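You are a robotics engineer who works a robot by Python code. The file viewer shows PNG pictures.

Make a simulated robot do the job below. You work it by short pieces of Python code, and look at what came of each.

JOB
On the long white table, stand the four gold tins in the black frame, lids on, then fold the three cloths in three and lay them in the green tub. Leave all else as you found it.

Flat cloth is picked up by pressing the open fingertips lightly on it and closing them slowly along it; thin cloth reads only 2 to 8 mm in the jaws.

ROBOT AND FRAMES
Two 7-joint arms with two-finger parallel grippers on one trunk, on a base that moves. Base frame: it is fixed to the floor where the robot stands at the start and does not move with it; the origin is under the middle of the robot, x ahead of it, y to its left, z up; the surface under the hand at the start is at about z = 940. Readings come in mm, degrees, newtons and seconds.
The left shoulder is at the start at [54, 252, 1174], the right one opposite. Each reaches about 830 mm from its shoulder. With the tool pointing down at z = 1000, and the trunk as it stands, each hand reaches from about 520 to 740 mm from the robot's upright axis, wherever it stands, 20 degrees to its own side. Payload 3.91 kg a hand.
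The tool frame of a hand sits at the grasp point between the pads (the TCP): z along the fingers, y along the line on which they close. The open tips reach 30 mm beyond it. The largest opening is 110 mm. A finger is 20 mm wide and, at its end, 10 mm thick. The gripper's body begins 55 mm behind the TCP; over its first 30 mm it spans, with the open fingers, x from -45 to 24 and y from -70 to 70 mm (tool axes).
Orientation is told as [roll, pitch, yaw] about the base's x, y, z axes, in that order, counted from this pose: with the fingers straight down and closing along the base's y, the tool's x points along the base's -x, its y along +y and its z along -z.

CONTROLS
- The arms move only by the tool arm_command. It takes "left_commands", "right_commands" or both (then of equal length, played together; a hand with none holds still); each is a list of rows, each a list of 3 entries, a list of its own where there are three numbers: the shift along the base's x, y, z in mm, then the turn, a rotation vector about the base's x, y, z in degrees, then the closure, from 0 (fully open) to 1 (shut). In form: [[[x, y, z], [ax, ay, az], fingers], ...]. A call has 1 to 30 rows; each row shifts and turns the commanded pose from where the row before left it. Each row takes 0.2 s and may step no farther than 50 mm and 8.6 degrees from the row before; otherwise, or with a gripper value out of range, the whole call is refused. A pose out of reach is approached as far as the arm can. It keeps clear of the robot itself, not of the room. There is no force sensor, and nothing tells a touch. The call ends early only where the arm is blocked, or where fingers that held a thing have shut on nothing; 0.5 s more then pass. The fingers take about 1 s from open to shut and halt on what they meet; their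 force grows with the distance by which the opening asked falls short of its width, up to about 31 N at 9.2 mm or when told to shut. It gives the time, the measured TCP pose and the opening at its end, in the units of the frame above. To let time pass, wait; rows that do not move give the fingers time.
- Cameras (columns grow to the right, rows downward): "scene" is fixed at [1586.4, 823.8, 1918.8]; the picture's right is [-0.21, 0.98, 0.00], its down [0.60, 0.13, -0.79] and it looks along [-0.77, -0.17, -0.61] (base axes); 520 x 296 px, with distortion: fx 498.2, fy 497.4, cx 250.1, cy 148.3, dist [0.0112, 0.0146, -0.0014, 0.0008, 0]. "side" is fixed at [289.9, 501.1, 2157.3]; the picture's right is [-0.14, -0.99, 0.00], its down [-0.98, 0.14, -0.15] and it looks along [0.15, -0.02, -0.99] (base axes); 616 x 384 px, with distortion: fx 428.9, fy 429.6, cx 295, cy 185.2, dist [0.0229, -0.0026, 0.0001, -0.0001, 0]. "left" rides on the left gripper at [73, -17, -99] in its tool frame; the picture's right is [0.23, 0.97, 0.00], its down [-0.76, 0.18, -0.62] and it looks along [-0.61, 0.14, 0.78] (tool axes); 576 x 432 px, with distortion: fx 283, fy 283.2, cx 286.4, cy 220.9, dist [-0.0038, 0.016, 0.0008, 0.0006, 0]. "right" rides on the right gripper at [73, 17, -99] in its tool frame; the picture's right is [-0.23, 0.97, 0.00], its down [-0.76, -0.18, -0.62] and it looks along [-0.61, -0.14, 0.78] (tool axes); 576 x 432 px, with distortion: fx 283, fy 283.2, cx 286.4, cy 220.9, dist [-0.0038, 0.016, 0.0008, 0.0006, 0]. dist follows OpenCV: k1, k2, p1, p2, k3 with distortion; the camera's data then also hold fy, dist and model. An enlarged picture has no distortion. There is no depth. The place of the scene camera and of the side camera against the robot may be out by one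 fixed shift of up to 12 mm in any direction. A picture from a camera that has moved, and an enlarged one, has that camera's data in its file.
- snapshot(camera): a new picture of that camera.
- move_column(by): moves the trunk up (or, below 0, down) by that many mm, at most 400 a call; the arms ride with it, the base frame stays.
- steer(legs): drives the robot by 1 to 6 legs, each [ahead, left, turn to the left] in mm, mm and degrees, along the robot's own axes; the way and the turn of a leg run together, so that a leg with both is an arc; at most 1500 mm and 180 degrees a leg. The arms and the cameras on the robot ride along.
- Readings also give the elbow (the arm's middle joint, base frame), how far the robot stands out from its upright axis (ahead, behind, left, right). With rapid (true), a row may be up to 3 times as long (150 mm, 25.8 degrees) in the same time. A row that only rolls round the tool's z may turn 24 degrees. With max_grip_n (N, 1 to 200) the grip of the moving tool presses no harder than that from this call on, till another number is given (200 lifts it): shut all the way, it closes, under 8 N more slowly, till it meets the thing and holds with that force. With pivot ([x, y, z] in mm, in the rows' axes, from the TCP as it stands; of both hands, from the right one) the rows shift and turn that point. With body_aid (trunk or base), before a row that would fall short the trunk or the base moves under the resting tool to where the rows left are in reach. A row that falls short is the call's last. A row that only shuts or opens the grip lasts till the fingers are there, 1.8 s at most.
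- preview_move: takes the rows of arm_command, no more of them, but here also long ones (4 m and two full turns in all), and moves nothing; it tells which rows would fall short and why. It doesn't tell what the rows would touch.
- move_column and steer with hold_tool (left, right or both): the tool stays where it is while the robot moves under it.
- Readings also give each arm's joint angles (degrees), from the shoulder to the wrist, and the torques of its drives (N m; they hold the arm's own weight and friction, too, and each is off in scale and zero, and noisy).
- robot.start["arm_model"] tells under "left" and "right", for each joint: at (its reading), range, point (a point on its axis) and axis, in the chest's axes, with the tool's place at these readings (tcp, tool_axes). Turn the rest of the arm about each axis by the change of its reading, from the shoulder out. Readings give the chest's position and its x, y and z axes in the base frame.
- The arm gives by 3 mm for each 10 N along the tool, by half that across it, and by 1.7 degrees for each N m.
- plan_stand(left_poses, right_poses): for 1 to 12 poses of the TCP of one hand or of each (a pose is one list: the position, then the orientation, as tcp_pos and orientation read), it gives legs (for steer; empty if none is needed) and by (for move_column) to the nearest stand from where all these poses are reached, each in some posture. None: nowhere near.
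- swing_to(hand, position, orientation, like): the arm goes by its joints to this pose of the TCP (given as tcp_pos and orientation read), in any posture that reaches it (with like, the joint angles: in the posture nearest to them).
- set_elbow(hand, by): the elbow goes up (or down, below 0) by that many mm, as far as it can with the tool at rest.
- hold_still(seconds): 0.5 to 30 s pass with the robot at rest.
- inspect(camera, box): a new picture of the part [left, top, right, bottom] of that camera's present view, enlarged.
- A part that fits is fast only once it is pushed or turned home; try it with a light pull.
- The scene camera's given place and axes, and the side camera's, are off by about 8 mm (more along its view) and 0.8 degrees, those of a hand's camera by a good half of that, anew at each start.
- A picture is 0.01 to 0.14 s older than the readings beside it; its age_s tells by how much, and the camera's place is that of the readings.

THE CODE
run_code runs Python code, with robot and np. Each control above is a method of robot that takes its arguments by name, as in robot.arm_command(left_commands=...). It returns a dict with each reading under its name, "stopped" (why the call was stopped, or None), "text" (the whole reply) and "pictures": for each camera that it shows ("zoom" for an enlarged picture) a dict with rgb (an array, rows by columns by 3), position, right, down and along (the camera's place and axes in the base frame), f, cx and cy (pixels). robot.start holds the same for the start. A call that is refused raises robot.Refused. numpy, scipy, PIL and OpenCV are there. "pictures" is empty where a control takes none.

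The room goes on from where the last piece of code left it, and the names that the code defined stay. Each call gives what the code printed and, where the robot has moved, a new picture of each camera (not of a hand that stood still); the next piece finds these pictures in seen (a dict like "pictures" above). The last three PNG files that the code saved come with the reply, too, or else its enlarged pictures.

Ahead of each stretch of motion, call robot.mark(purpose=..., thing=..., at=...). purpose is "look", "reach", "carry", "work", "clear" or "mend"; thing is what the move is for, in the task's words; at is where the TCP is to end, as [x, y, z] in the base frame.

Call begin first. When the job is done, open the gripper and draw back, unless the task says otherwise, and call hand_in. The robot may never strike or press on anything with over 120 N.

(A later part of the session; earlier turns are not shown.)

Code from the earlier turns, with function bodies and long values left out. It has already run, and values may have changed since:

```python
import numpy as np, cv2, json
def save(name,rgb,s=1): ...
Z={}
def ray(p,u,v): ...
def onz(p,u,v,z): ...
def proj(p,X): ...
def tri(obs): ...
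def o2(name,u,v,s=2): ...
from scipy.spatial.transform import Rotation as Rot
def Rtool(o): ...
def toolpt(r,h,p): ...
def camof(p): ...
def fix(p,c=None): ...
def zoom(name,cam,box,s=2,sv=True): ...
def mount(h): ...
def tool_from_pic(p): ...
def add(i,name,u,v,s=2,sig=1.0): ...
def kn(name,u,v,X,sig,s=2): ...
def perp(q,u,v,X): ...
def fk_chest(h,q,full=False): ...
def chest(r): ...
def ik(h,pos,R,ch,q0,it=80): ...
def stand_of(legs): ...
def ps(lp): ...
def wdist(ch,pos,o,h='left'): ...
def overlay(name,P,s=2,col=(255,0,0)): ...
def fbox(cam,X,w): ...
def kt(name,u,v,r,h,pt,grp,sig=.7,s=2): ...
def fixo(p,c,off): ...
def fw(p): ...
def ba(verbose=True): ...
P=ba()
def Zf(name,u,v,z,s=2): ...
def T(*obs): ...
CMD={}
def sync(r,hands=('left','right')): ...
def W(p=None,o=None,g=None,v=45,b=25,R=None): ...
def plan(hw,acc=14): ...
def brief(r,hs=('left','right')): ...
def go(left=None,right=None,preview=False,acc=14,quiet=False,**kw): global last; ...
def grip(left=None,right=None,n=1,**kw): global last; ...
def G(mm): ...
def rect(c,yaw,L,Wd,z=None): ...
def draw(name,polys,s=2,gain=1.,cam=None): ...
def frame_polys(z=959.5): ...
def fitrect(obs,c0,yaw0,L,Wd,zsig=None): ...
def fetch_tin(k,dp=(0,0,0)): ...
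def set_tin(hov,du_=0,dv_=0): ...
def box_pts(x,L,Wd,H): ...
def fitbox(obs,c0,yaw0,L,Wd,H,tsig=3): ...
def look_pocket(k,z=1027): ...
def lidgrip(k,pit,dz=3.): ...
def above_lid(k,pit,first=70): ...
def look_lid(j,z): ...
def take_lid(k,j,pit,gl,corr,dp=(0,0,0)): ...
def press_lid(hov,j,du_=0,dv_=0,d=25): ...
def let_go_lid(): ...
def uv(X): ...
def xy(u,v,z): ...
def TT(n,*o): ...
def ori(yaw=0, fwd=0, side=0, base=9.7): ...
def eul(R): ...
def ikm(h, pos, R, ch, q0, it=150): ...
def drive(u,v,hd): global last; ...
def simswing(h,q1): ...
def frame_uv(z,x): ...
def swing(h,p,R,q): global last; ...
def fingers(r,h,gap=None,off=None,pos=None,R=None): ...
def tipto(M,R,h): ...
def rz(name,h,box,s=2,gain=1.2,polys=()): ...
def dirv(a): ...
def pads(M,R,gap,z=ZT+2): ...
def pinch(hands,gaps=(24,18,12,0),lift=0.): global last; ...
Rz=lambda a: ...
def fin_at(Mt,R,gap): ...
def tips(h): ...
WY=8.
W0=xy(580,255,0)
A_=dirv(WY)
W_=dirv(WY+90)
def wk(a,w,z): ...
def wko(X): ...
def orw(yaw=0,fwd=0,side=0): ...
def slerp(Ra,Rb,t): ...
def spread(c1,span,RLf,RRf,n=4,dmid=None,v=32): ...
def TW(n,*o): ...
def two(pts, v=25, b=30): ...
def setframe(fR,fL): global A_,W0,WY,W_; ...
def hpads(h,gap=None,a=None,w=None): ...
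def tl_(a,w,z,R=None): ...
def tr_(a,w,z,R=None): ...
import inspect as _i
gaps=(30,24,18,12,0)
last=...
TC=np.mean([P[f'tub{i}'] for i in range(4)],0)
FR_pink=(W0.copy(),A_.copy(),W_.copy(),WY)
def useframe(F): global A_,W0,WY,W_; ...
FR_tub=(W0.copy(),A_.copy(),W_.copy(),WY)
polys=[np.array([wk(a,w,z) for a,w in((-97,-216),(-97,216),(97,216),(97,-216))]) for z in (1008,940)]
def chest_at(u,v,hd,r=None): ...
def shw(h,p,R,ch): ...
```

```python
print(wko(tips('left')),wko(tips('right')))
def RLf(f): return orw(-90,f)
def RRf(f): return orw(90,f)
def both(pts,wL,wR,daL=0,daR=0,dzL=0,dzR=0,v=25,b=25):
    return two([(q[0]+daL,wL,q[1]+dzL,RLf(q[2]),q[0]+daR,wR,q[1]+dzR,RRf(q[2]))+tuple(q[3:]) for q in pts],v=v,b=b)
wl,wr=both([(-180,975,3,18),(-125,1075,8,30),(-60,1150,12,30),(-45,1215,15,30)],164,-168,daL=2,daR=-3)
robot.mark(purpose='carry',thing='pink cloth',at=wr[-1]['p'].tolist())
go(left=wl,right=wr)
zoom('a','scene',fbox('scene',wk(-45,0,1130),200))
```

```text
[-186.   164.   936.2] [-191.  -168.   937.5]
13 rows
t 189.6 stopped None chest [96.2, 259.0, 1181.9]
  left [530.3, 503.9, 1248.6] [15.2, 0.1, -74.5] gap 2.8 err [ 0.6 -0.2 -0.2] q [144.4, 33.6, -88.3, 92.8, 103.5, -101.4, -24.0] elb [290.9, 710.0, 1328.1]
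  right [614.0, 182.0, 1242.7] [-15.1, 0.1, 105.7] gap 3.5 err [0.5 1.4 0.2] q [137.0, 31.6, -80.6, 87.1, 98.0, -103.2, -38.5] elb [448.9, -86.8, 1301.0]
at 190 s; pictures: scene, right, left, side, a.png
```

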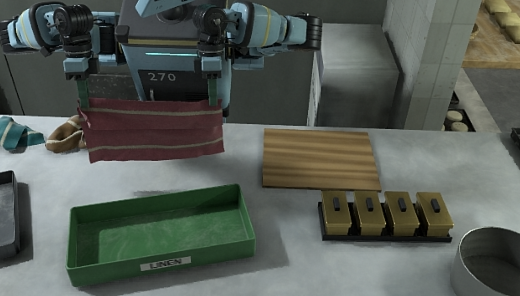

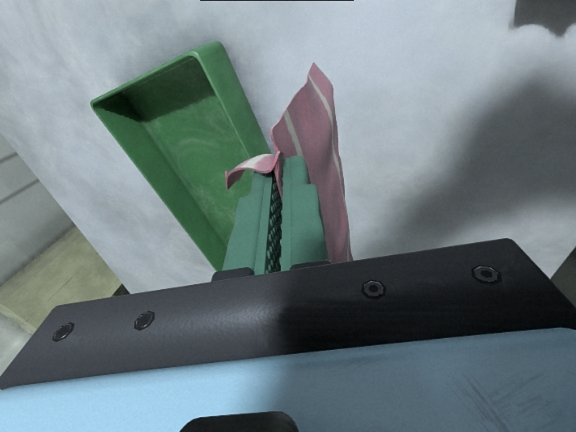

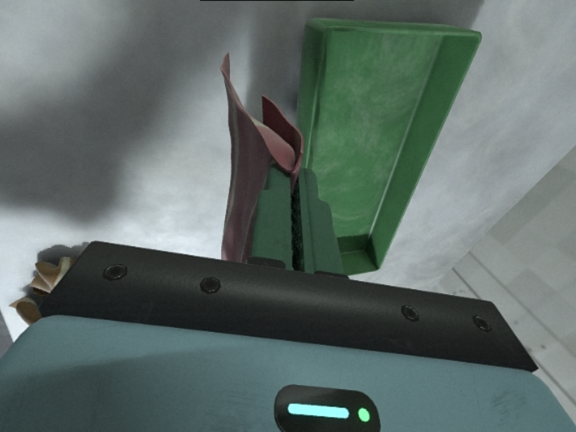

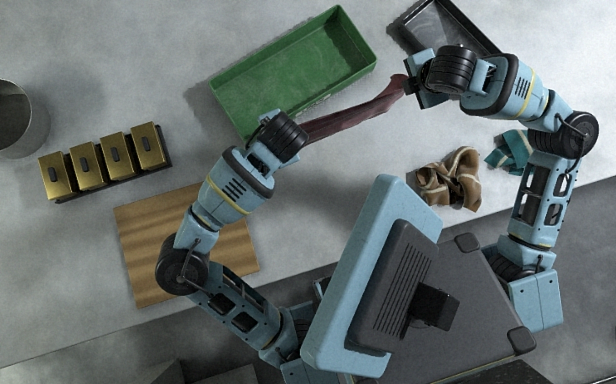

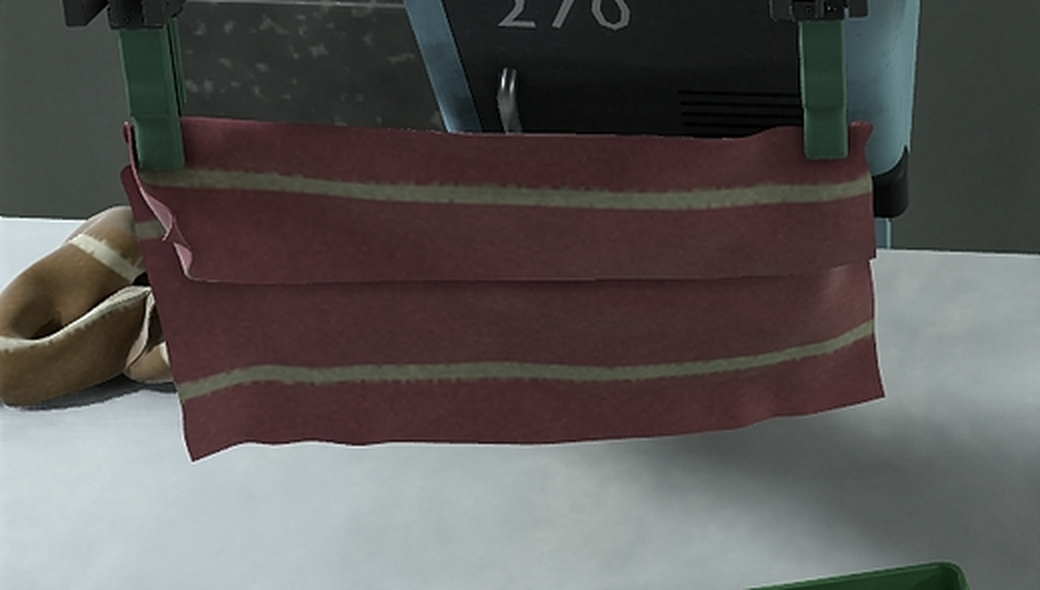

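```python
zoom('b','side',fbox('side',wk(-45,0,1130),200))
rz('c','left',[150,20,400,208]);rz('d','right',[180,30,430,218])
```

```text
at 191 s; pictures: b.png, c.png, d.png
```

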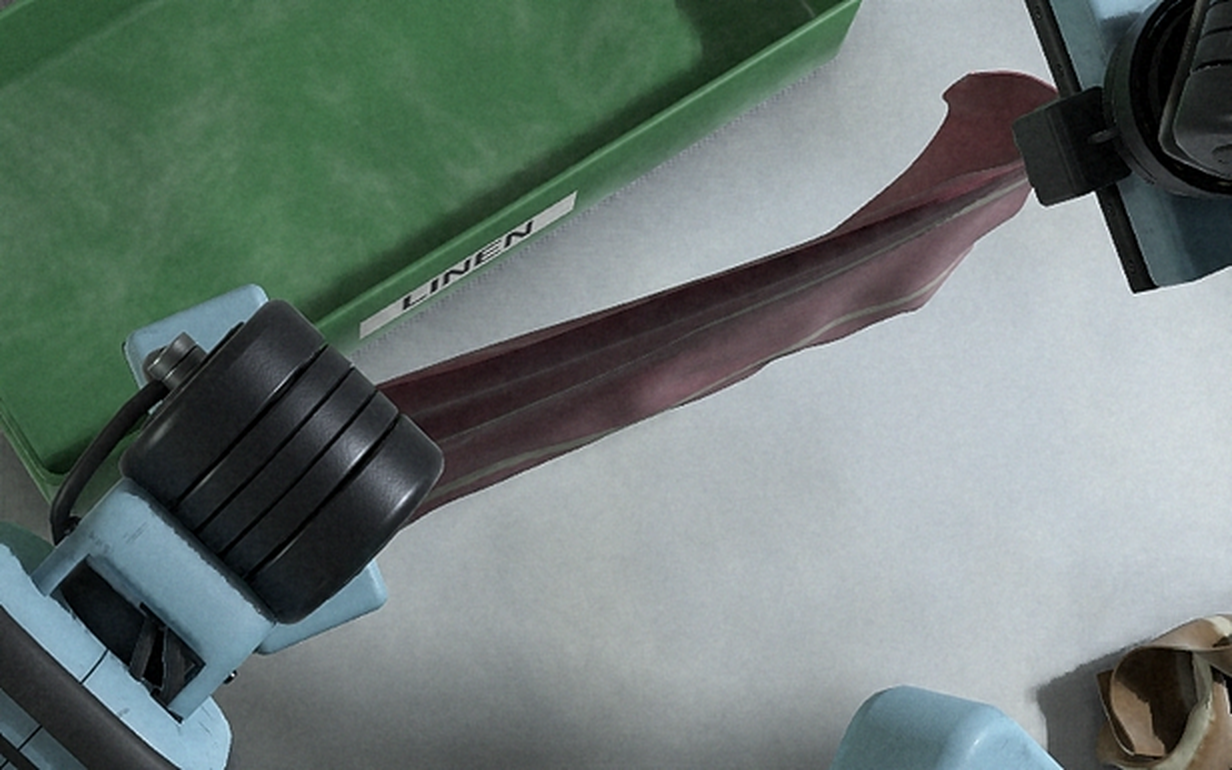

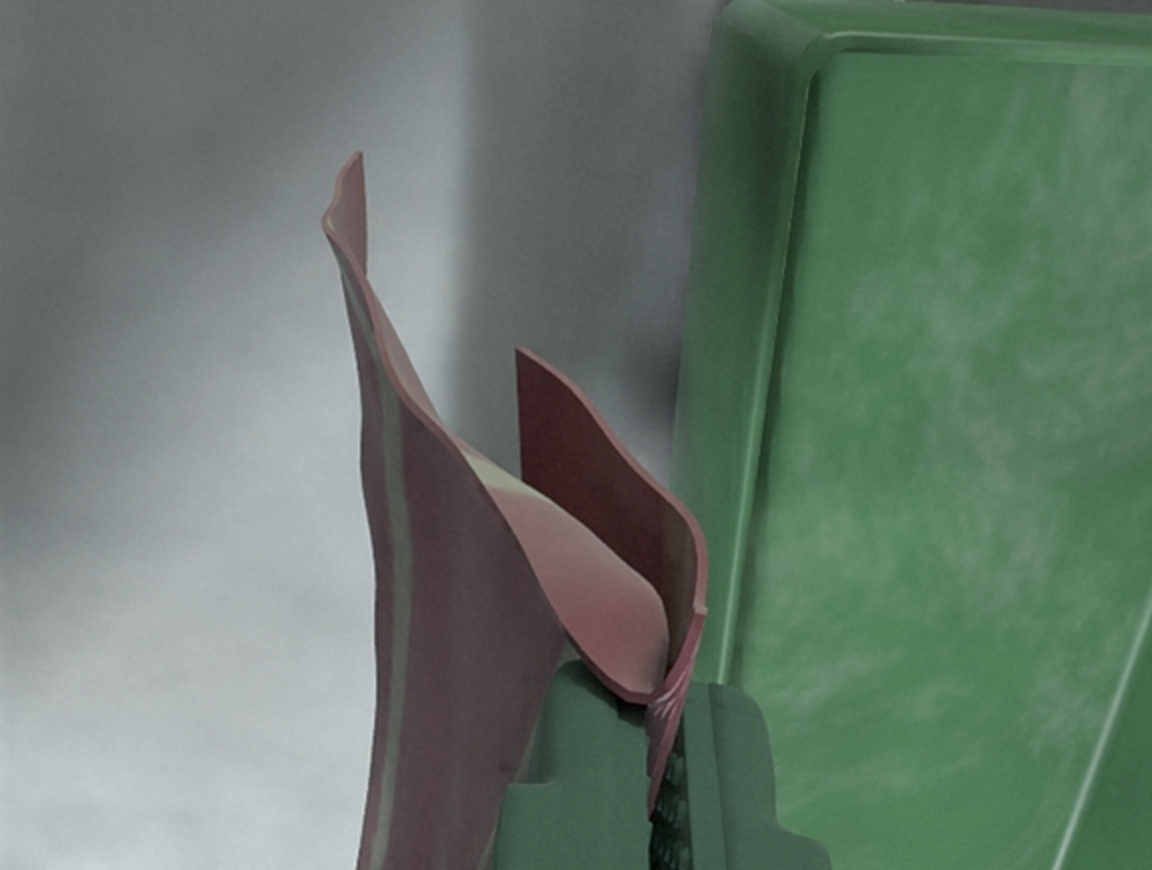

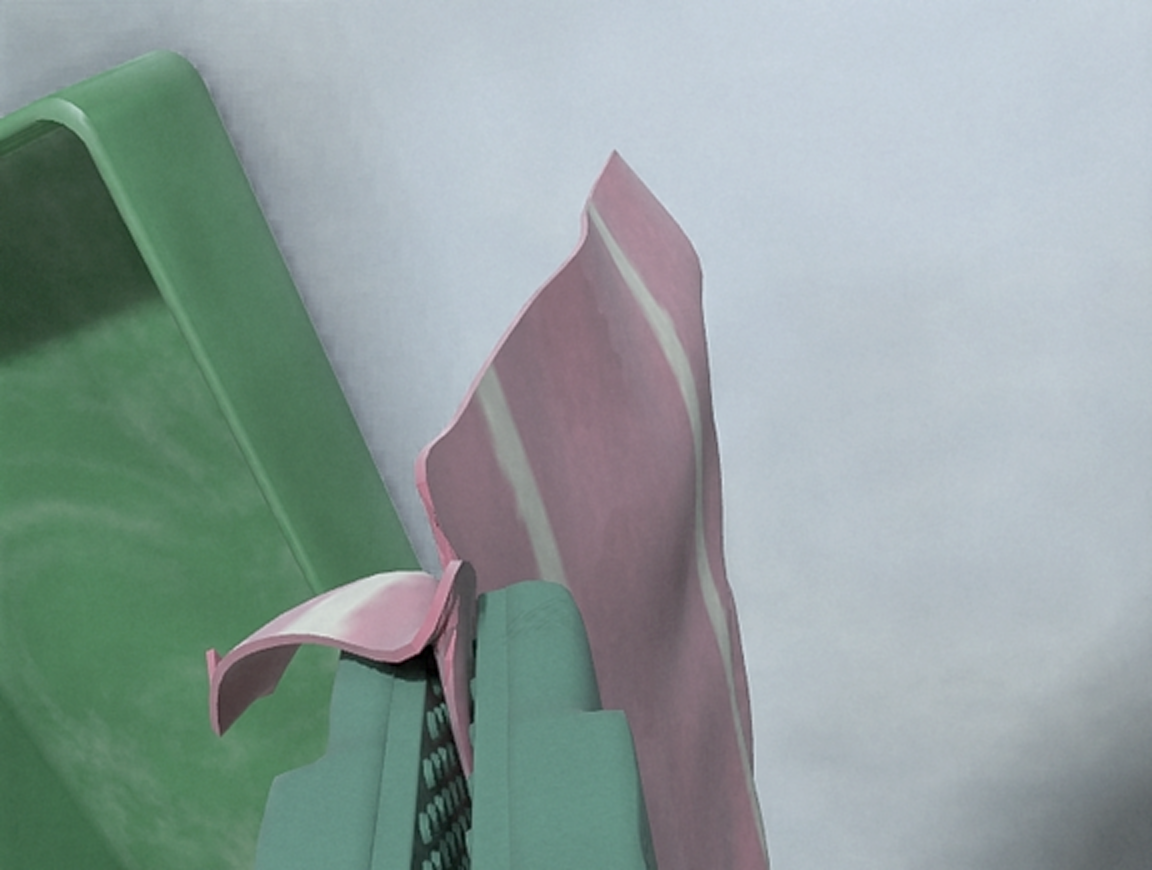

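```python
for n,o in[('lowL',[('a',884,397),('c',360,152)]),('lowR',[('a',192,461),('d',615,150)]),('flapL',[('a',875,258),('c',517,347)]),('flapR',[('a',168,236),('d',212,652)])]:
    X,e=T(*o);print(n,wko(X).round(1),e)
def ona(name,u,v,a):
    p,u,v=o2(name,u,v);o,d=ray(fw(p),u,v);t=(a-(o-W0)@A_)/(d@A_);return wko(o+t*d).round(1)
for n,u,v in[('low mid',560,441),('low q',300,443),('low 3q',750,422),('flap mid',540,279),('flap q',250,282),('top mid',540,134),('top R',200,117),('top L',790,126),('tipR',160,170),('tipL',826,159)]:
    print(n,ona('a',u,v,-45))
print(wko(tips('left')),wko(tips('right')))
```

```text
lowL [ -59.8  190.4 1042.1] [0.6, 0.6]
lowR [ -32.9 -183.8 1035.4] [0.4, 0.4]
flapL [ -47.9  187.2 1145. ] [0.7, 0.7]
flapR [  -6.  -162.7 1199.6] [2.3, 2.3]
low mid [ -45.    12.3 1030.6]
low q [ -45.  -127.7 1035.7]
low 3q [ -45.   116.7 1039.3]
flap mid [ -45.    12.4 1140.1]
flap q [ -45.  -136.4 1143.9]
top mid [ -45.    21.3 1229.3]
top R [ -45.  -143.8 1244.7]
top L [ -45.   146.6 1229.9]
tipR [ -45.  -169.  1214.3]
tipL [ -45.   164.1 1209.5]
[ -43.  164. 1215.] [ -48. -168. 1215.]
at 191 s; pictures: none, as the robot has not moved
```

```python
useframe(FR_tub)
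robot.mark(purpose='carry',thing='pink cloth',at=tr_(-210,-166,1215,RRf(15)).tolist())
drive(135,115,24.6)
print(wko(tips('left')),wko(tips('right')),wko(np.r_[last['robot x, y, heading'][:2],0]))
```

```text
[np.float64(17.152177955341713), np.float64(-129.38565838007938), 14.8] [116.9, 131.4, 24.4] None
t 193.2 stopped None chest [147.9, 148.8, 1181.9]
  left [505.2, 496.4, 1248.5] [15.3, 0.1, -59.8] gap 2.8 err [0. 0. 0.] q [144.4, 33.6, -88.3, 92.8, 103.5, -101.4, -24.0] elb [222.2, 633.9, 1328.0]
  right [668.2, 206.3, 1243.1] [-15.2, 0.1, 120.5] gap 3.5 err [0. 0. 0.] q [137.0, 31.6, -80.6, 87.2, 98.0, -103.2, -38.5] elb [578.0, -96.9, 1301.1]
[-219.9  179.4 1214.8] [-189.3 -150.6 1215.6] [-731.1    8.9    0. ]
at 194 s; pictures: scene, right, left, side
```

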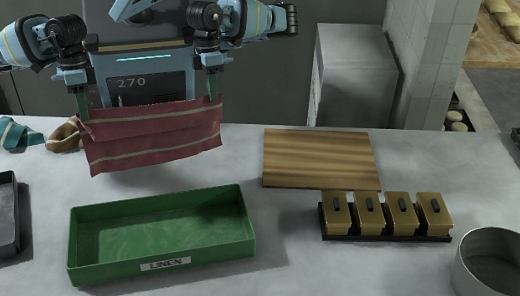

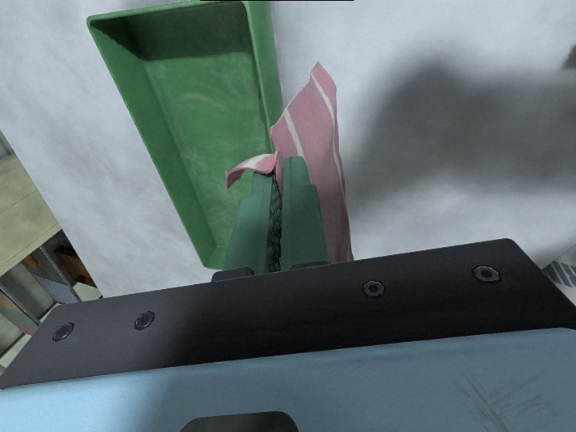

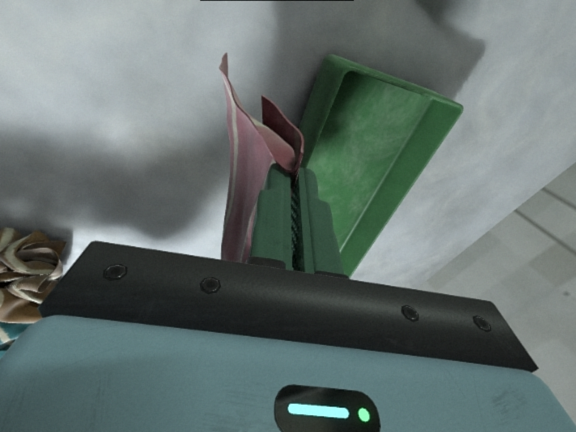

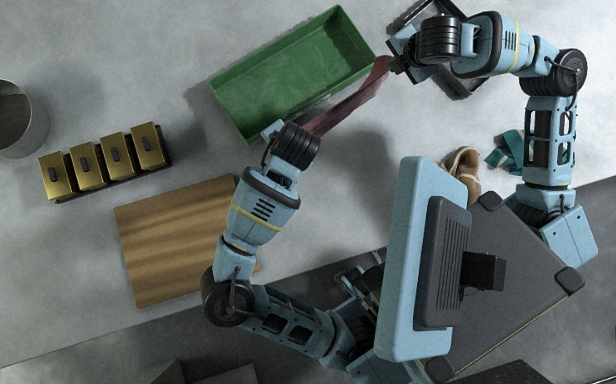

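```python
path=[(-110,1222,20,32),(-22,1200,26,25),(-12,1135,26,16),(2,1112,28,14),(46,1068,35,14),(88,1026,42,12)]
wl,wr=both(path,163,-169,b=20)
wl2,wr2=both(path+[(62,1012,34),(38,990,24),(22,960,15)],163,-169,b=20)
r=go(left=wl2,right=wr2,preview=True)
```

```text
31 rows: left hand would fall short: row 15, 16 (row 15: the arm is stretched; short by 7.0 mm and 2.0 degrees; the last pose is in reach with the trunk moved by -50.0 mm; with body_aid the robot looks for a place from which the rows are in reach)
at 194 s; pictures: scene, side
```

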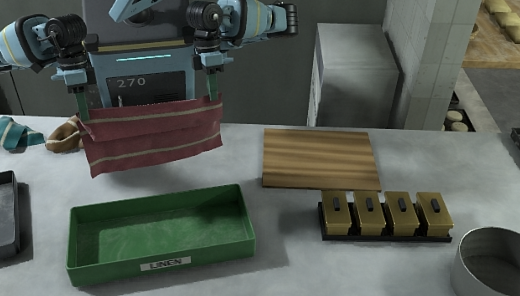

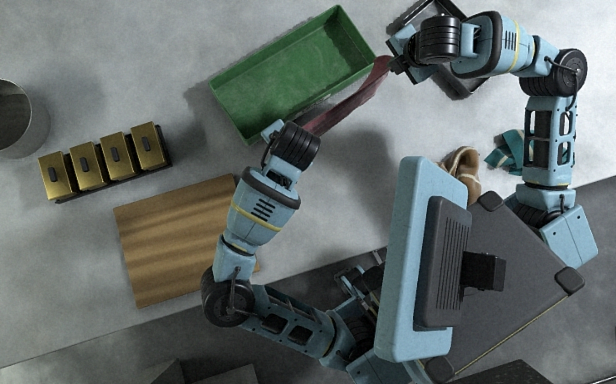

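```python
wl2,wr2=both(path+[(62,1012,35),(40,990,27),(24,960,22)],163,-169,b=20)
r=go(left=wl2,right=wr2,preview=True)
if 'short' not in r['text']:
    robot.mark(purpose='work',thing='pink cloth',at=wr[-1]['p'].tolist())
    go(left=wl,right=wr)
    zoom('a','scene',fbox('scene',wk(0,0,990),230));zoom('b','side',fbox('side',wk(0,0,990),240))
```

```text
29 rows: every row is in reach
24 rows
t 199.0 stopped None chest [148.0, 148.6, 1182.7]
  left [780.3, 605.6, 1053.6] [41.9, -0.1, -65.4] gap 2.8 err [-0.2  0.2  0.5] q [116.2, 8.1, -95.0, 35.8, 73.1, -53.8, -54.9] elb [356.0, 539.0, 1192.1]
  right [916.9, 300.1, 1047.7] [-42.1, 0.1, 114.6] gap 3.5 err [ 0.4 -0.5  0.9] q [113.6, 12.9, -88.6, 40.6, 67.0, -55.1, -55.7] elb [589.0, 23.0, 1179.8]
at 200 s; pictures: scene, right, left, side, a.png, b.png
```

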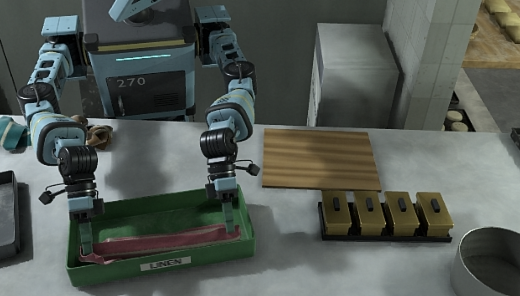

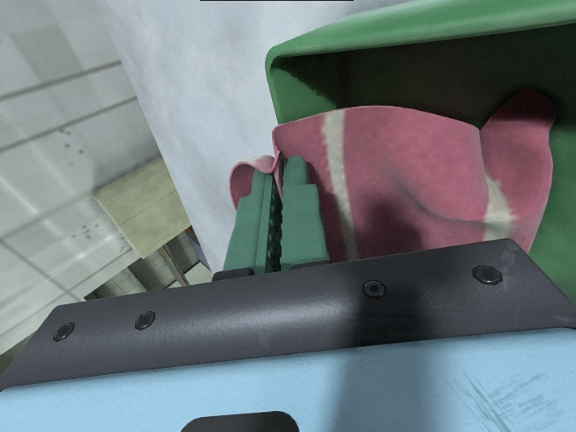

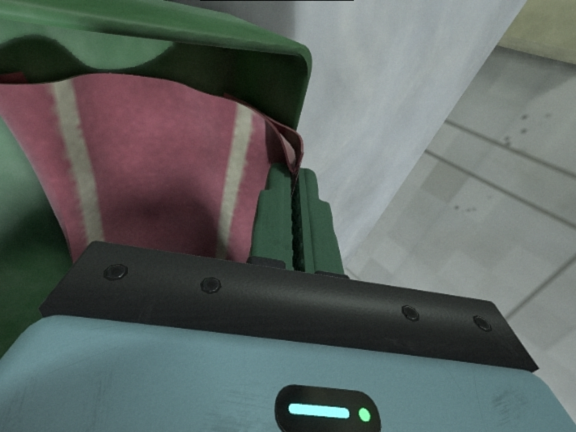

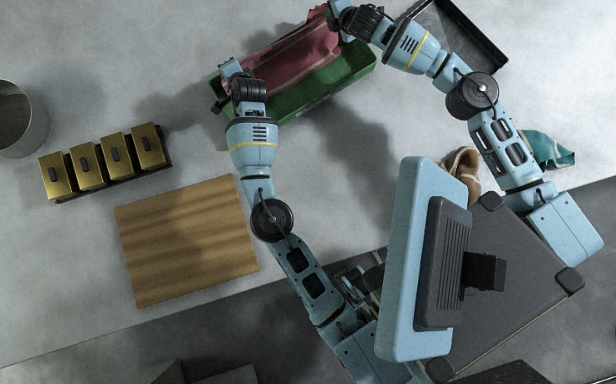

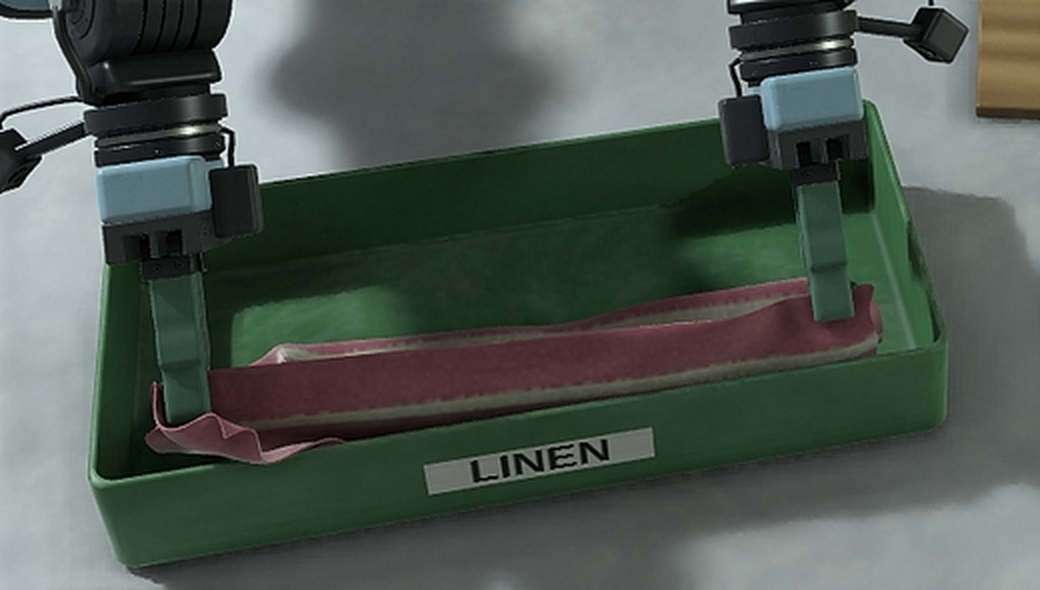

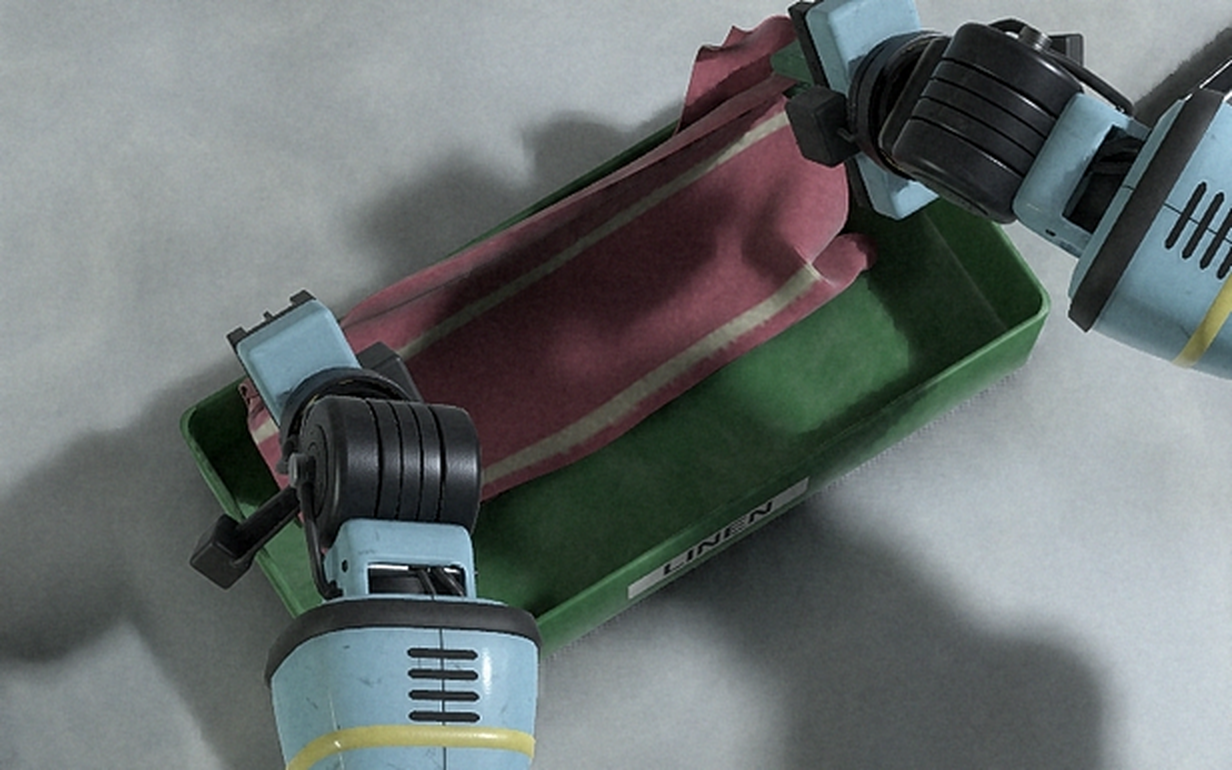

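```python
rz('c','left',[0,0,340,255],gain=1.5);rz('d','right',[216,20,576,290],gain=1.5)
zoom('e','side',fbox('side',wk(20,-100,960),110),sv=False);draw('e',[],gain=1.4)
```

```text
at 200 s; pictures: c.png, d.png, e.png
```

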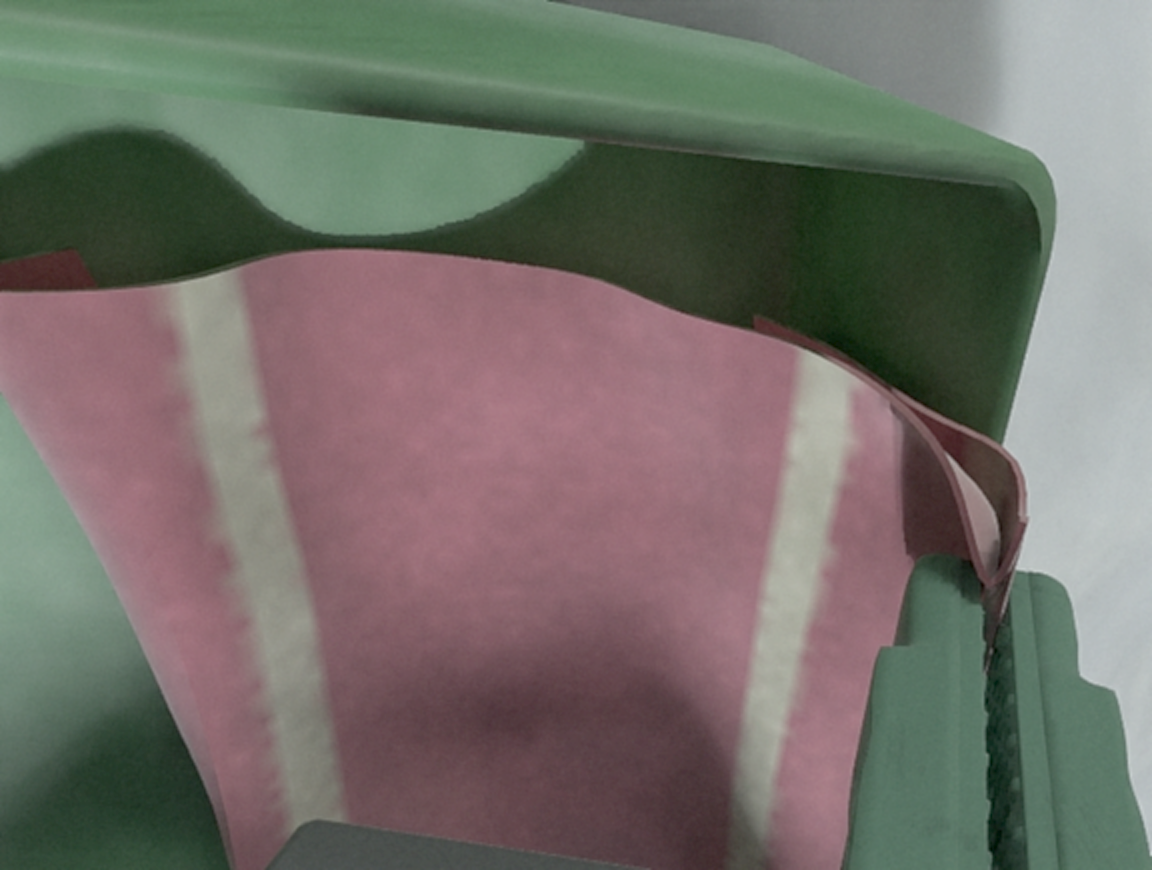

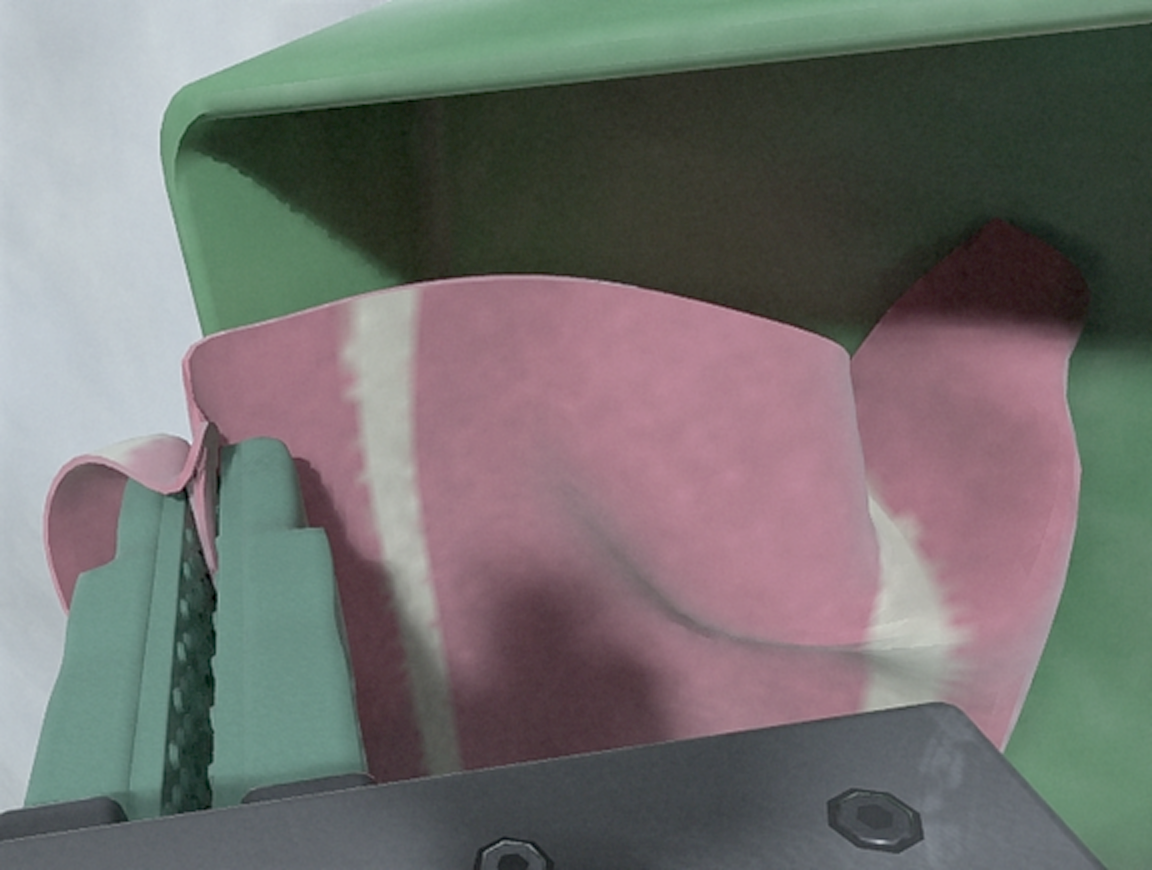

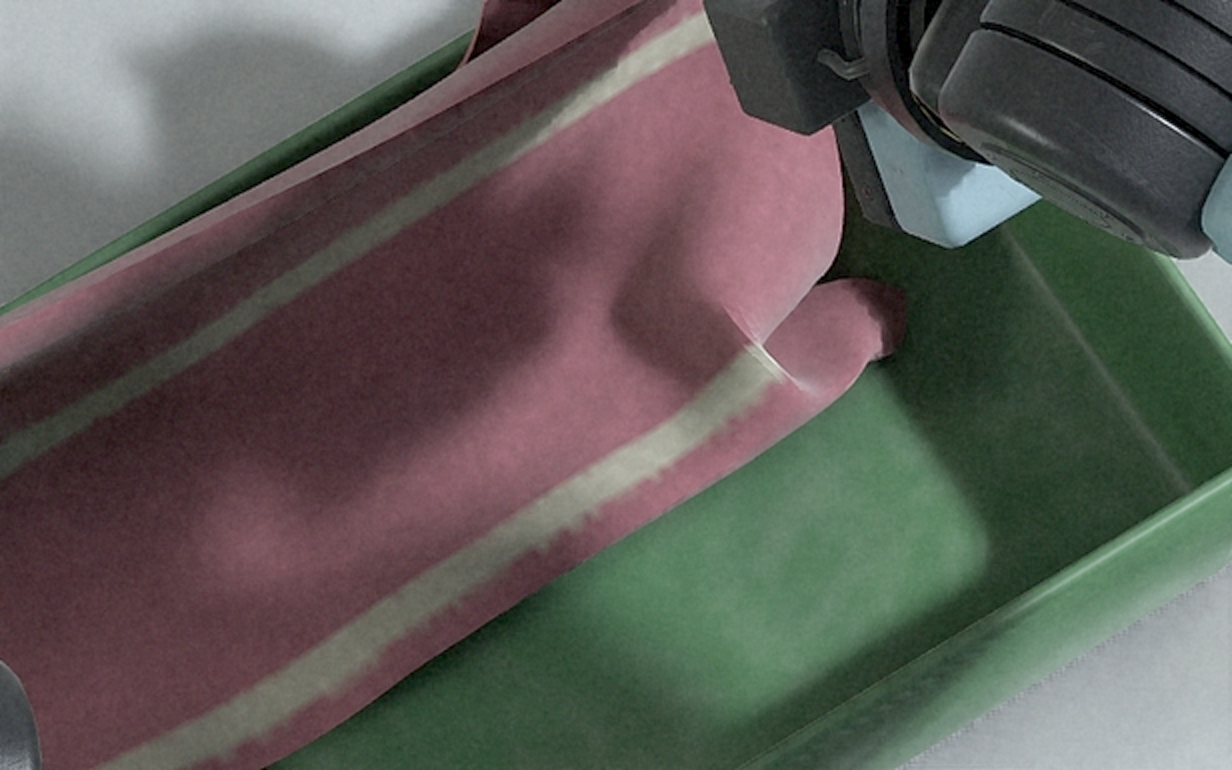

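```python
wl,wr=both([(60,1075,35,22),(10,1135,28,22),(-50,1142,22,18)],163,-169,b=25)
robot.mark(purpose='mend',thing='pink cloth',at=wr[-1]['p'].tolist())
go(left=wl,right=wr)
zoom('a','scene',fbox('scene',wk(-40,0,1030),230));rz('c','left',[100,0,400,225],gain=1.5);rz('d','right',[180,0,480,225],gain=1.5)
```

```text
11 rows
t 202.4 stopped None chest [148.7, 148.5, 1180.6]
  left [663.5, 550.4, 1174.5] [22.1, 0.0, -65.4] gap 2.8 err [ 0.4 -1.2 -0.1] q [132.3, 19.3, -92.4, 61.0, 89.3, -85.8, -48.2] elb [306.1, 586.8, 1279.2]
  right [799.9, 246.0, 1168.5] [-22.0, 0.0, 114.6] gap 3.5 err [ 0.8 -0.8  0.2] q [128.6, 23.7, -86.1, 64.3, 84.2, -88.5, -49.6] elb [591.0, -43.9, 1259.9]
at 204 s; pictures: scene, right, left, side, a.png, c.png, d.png
```

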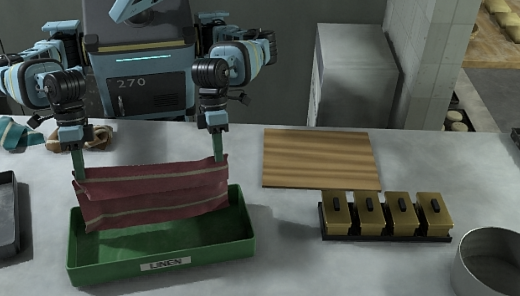

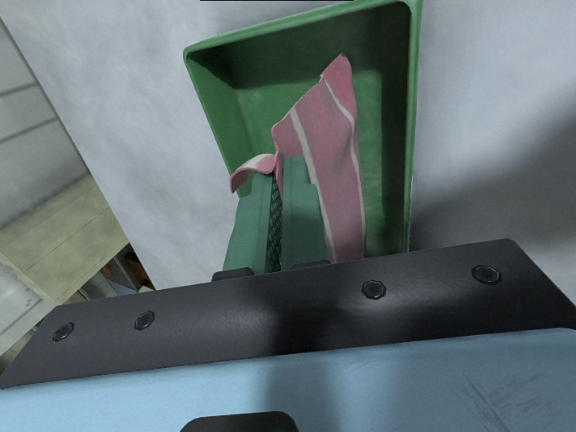

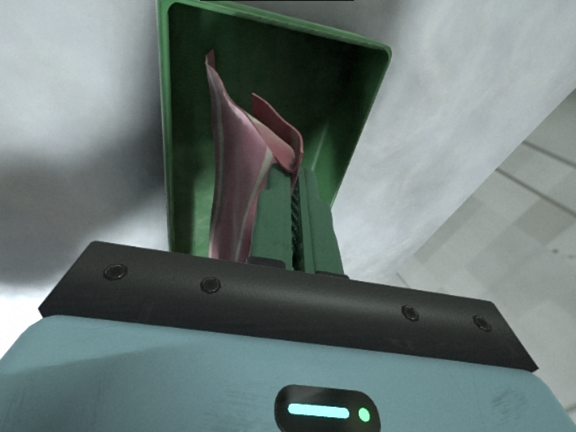

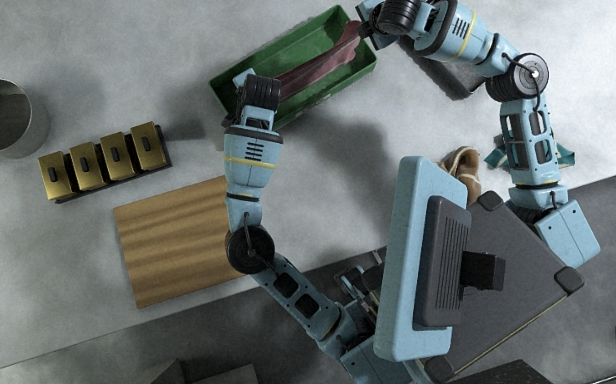

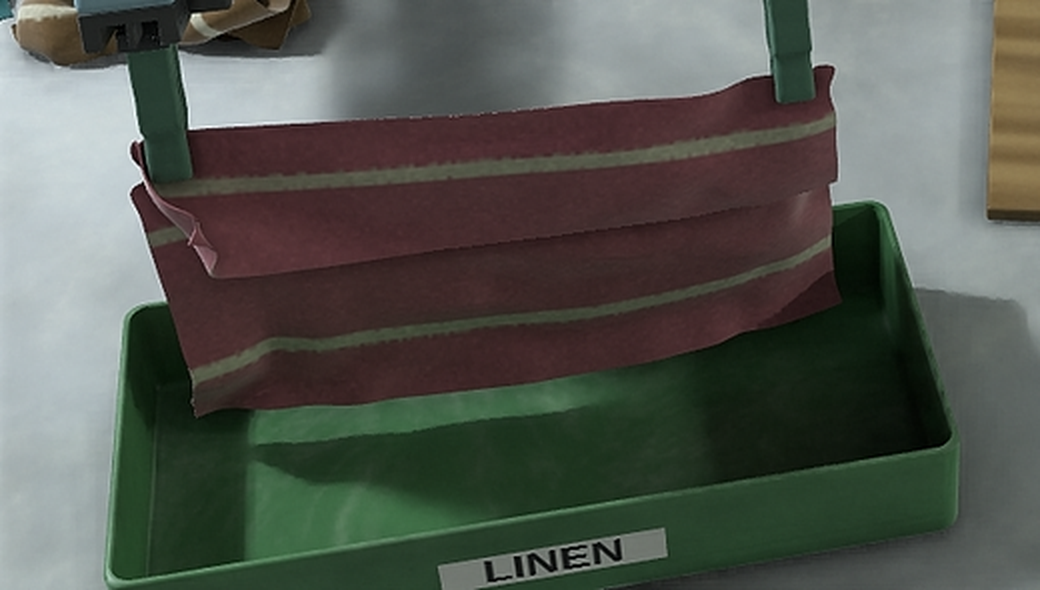

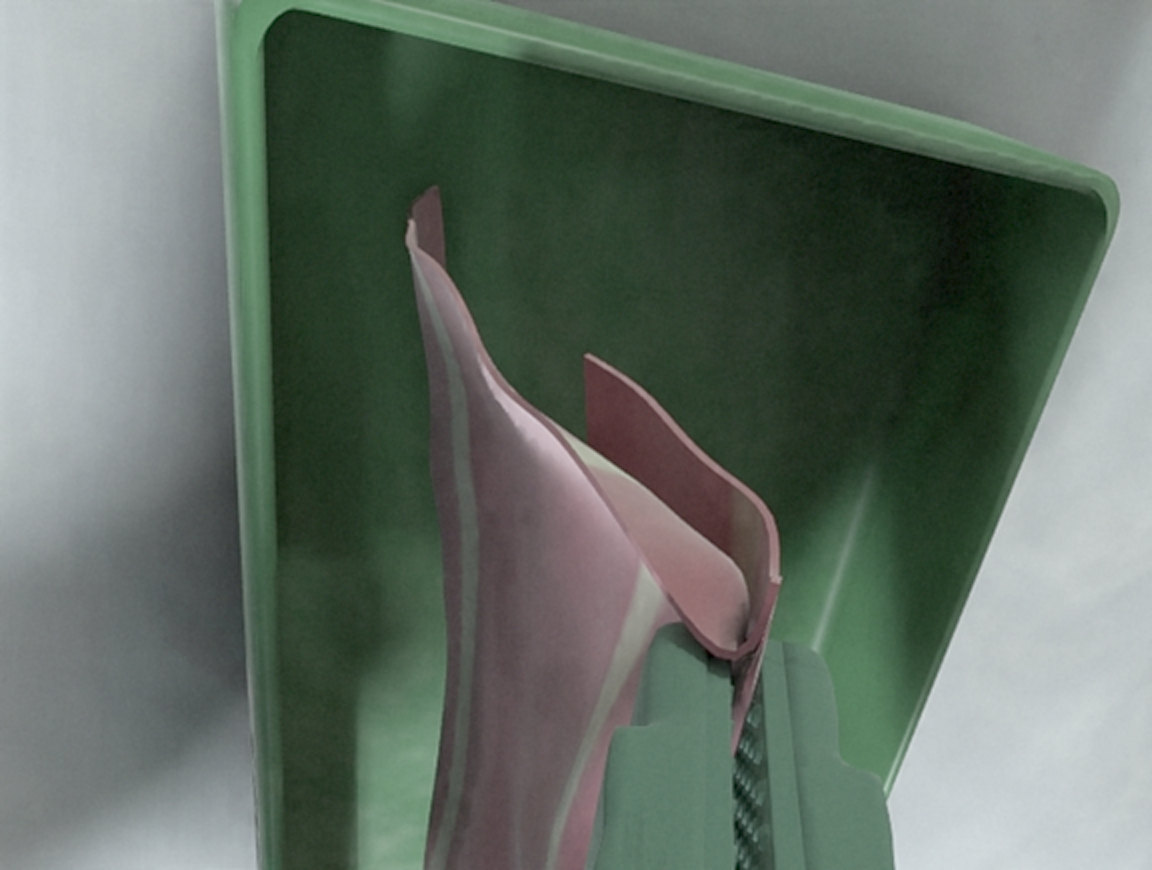

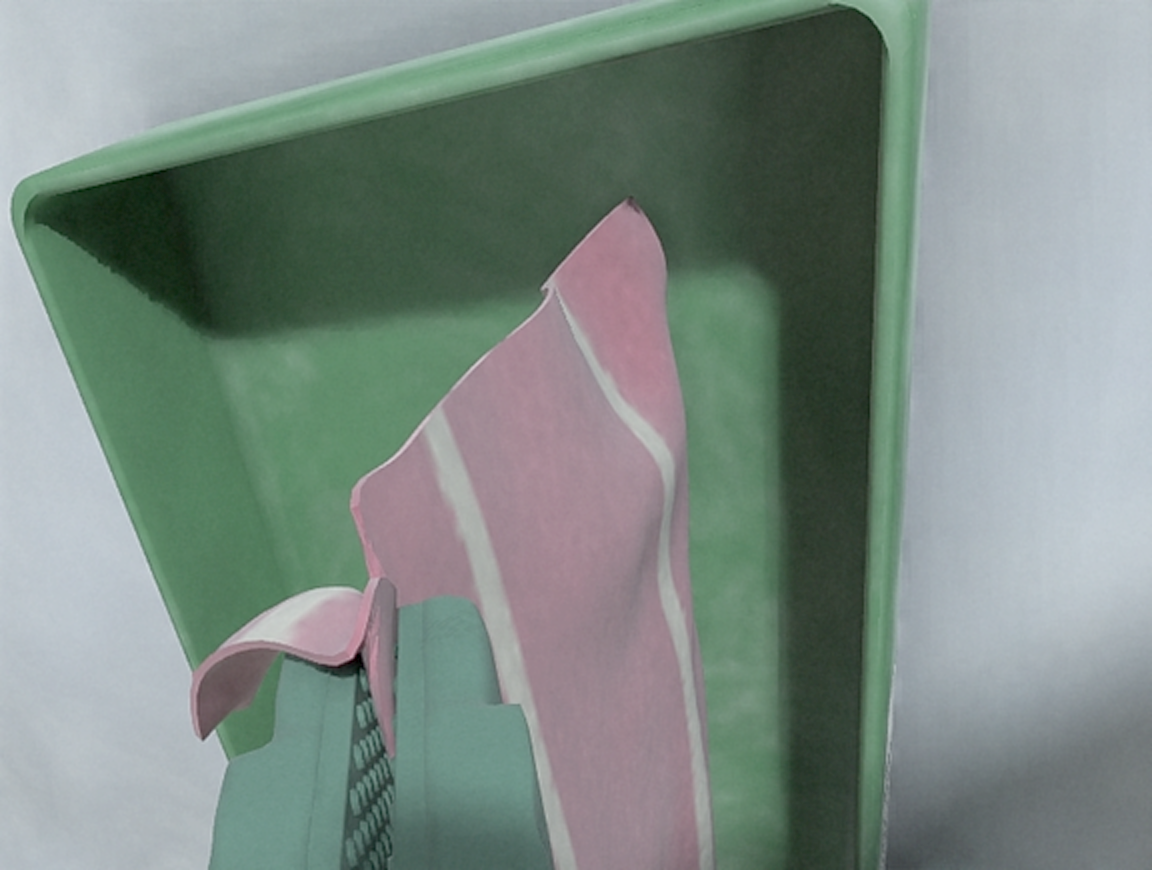

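```python
wl,wr=both([(-42,1129,22,10),(32,1106,30,16),(66,1072,37,14),(88,1030,42,12)],163,-169,b=15)
robot.mark(purpose='work',thing='pink cloth',at=wr[-1]['p'].tolist())
go(left=wl,right=wr)
zoom('b','side',fbox('side',wk(10,0,970),200),sv=False);draw('b',[],gain=1.4)
rz('c','left',[0,0,340,255],gain=1.5);rz('d','right',[216,20,576,290],gain=1.5)
```

```text
14 rows
t 207.5 stopped None chest [148.3, 148.3, 1182.4]
  left [781.0, 604.1, 1056.2] [42.0, 0.1, -65.5] gap 2.8 err [ 0.5 -1.3 -0.9] q [117.0, 7.9, -96.7, 35.8, 74.5, -53.4, -54.7] elb [356.9, 538.1, 1195.0]
  right [916.6, 300.3, 1051.2] [-42.1, 0.2, 114.5] gap 3.5 err [ 0.1 -0.3  0.4] q [114.7, 12.8, -90.6, 40.7, 68.5, -54.9, -55.1] elb [588.9, 22.9, 1185.0]
at 208 s; pictures: scene, right, left, side, b.png, c.png, d.png
```

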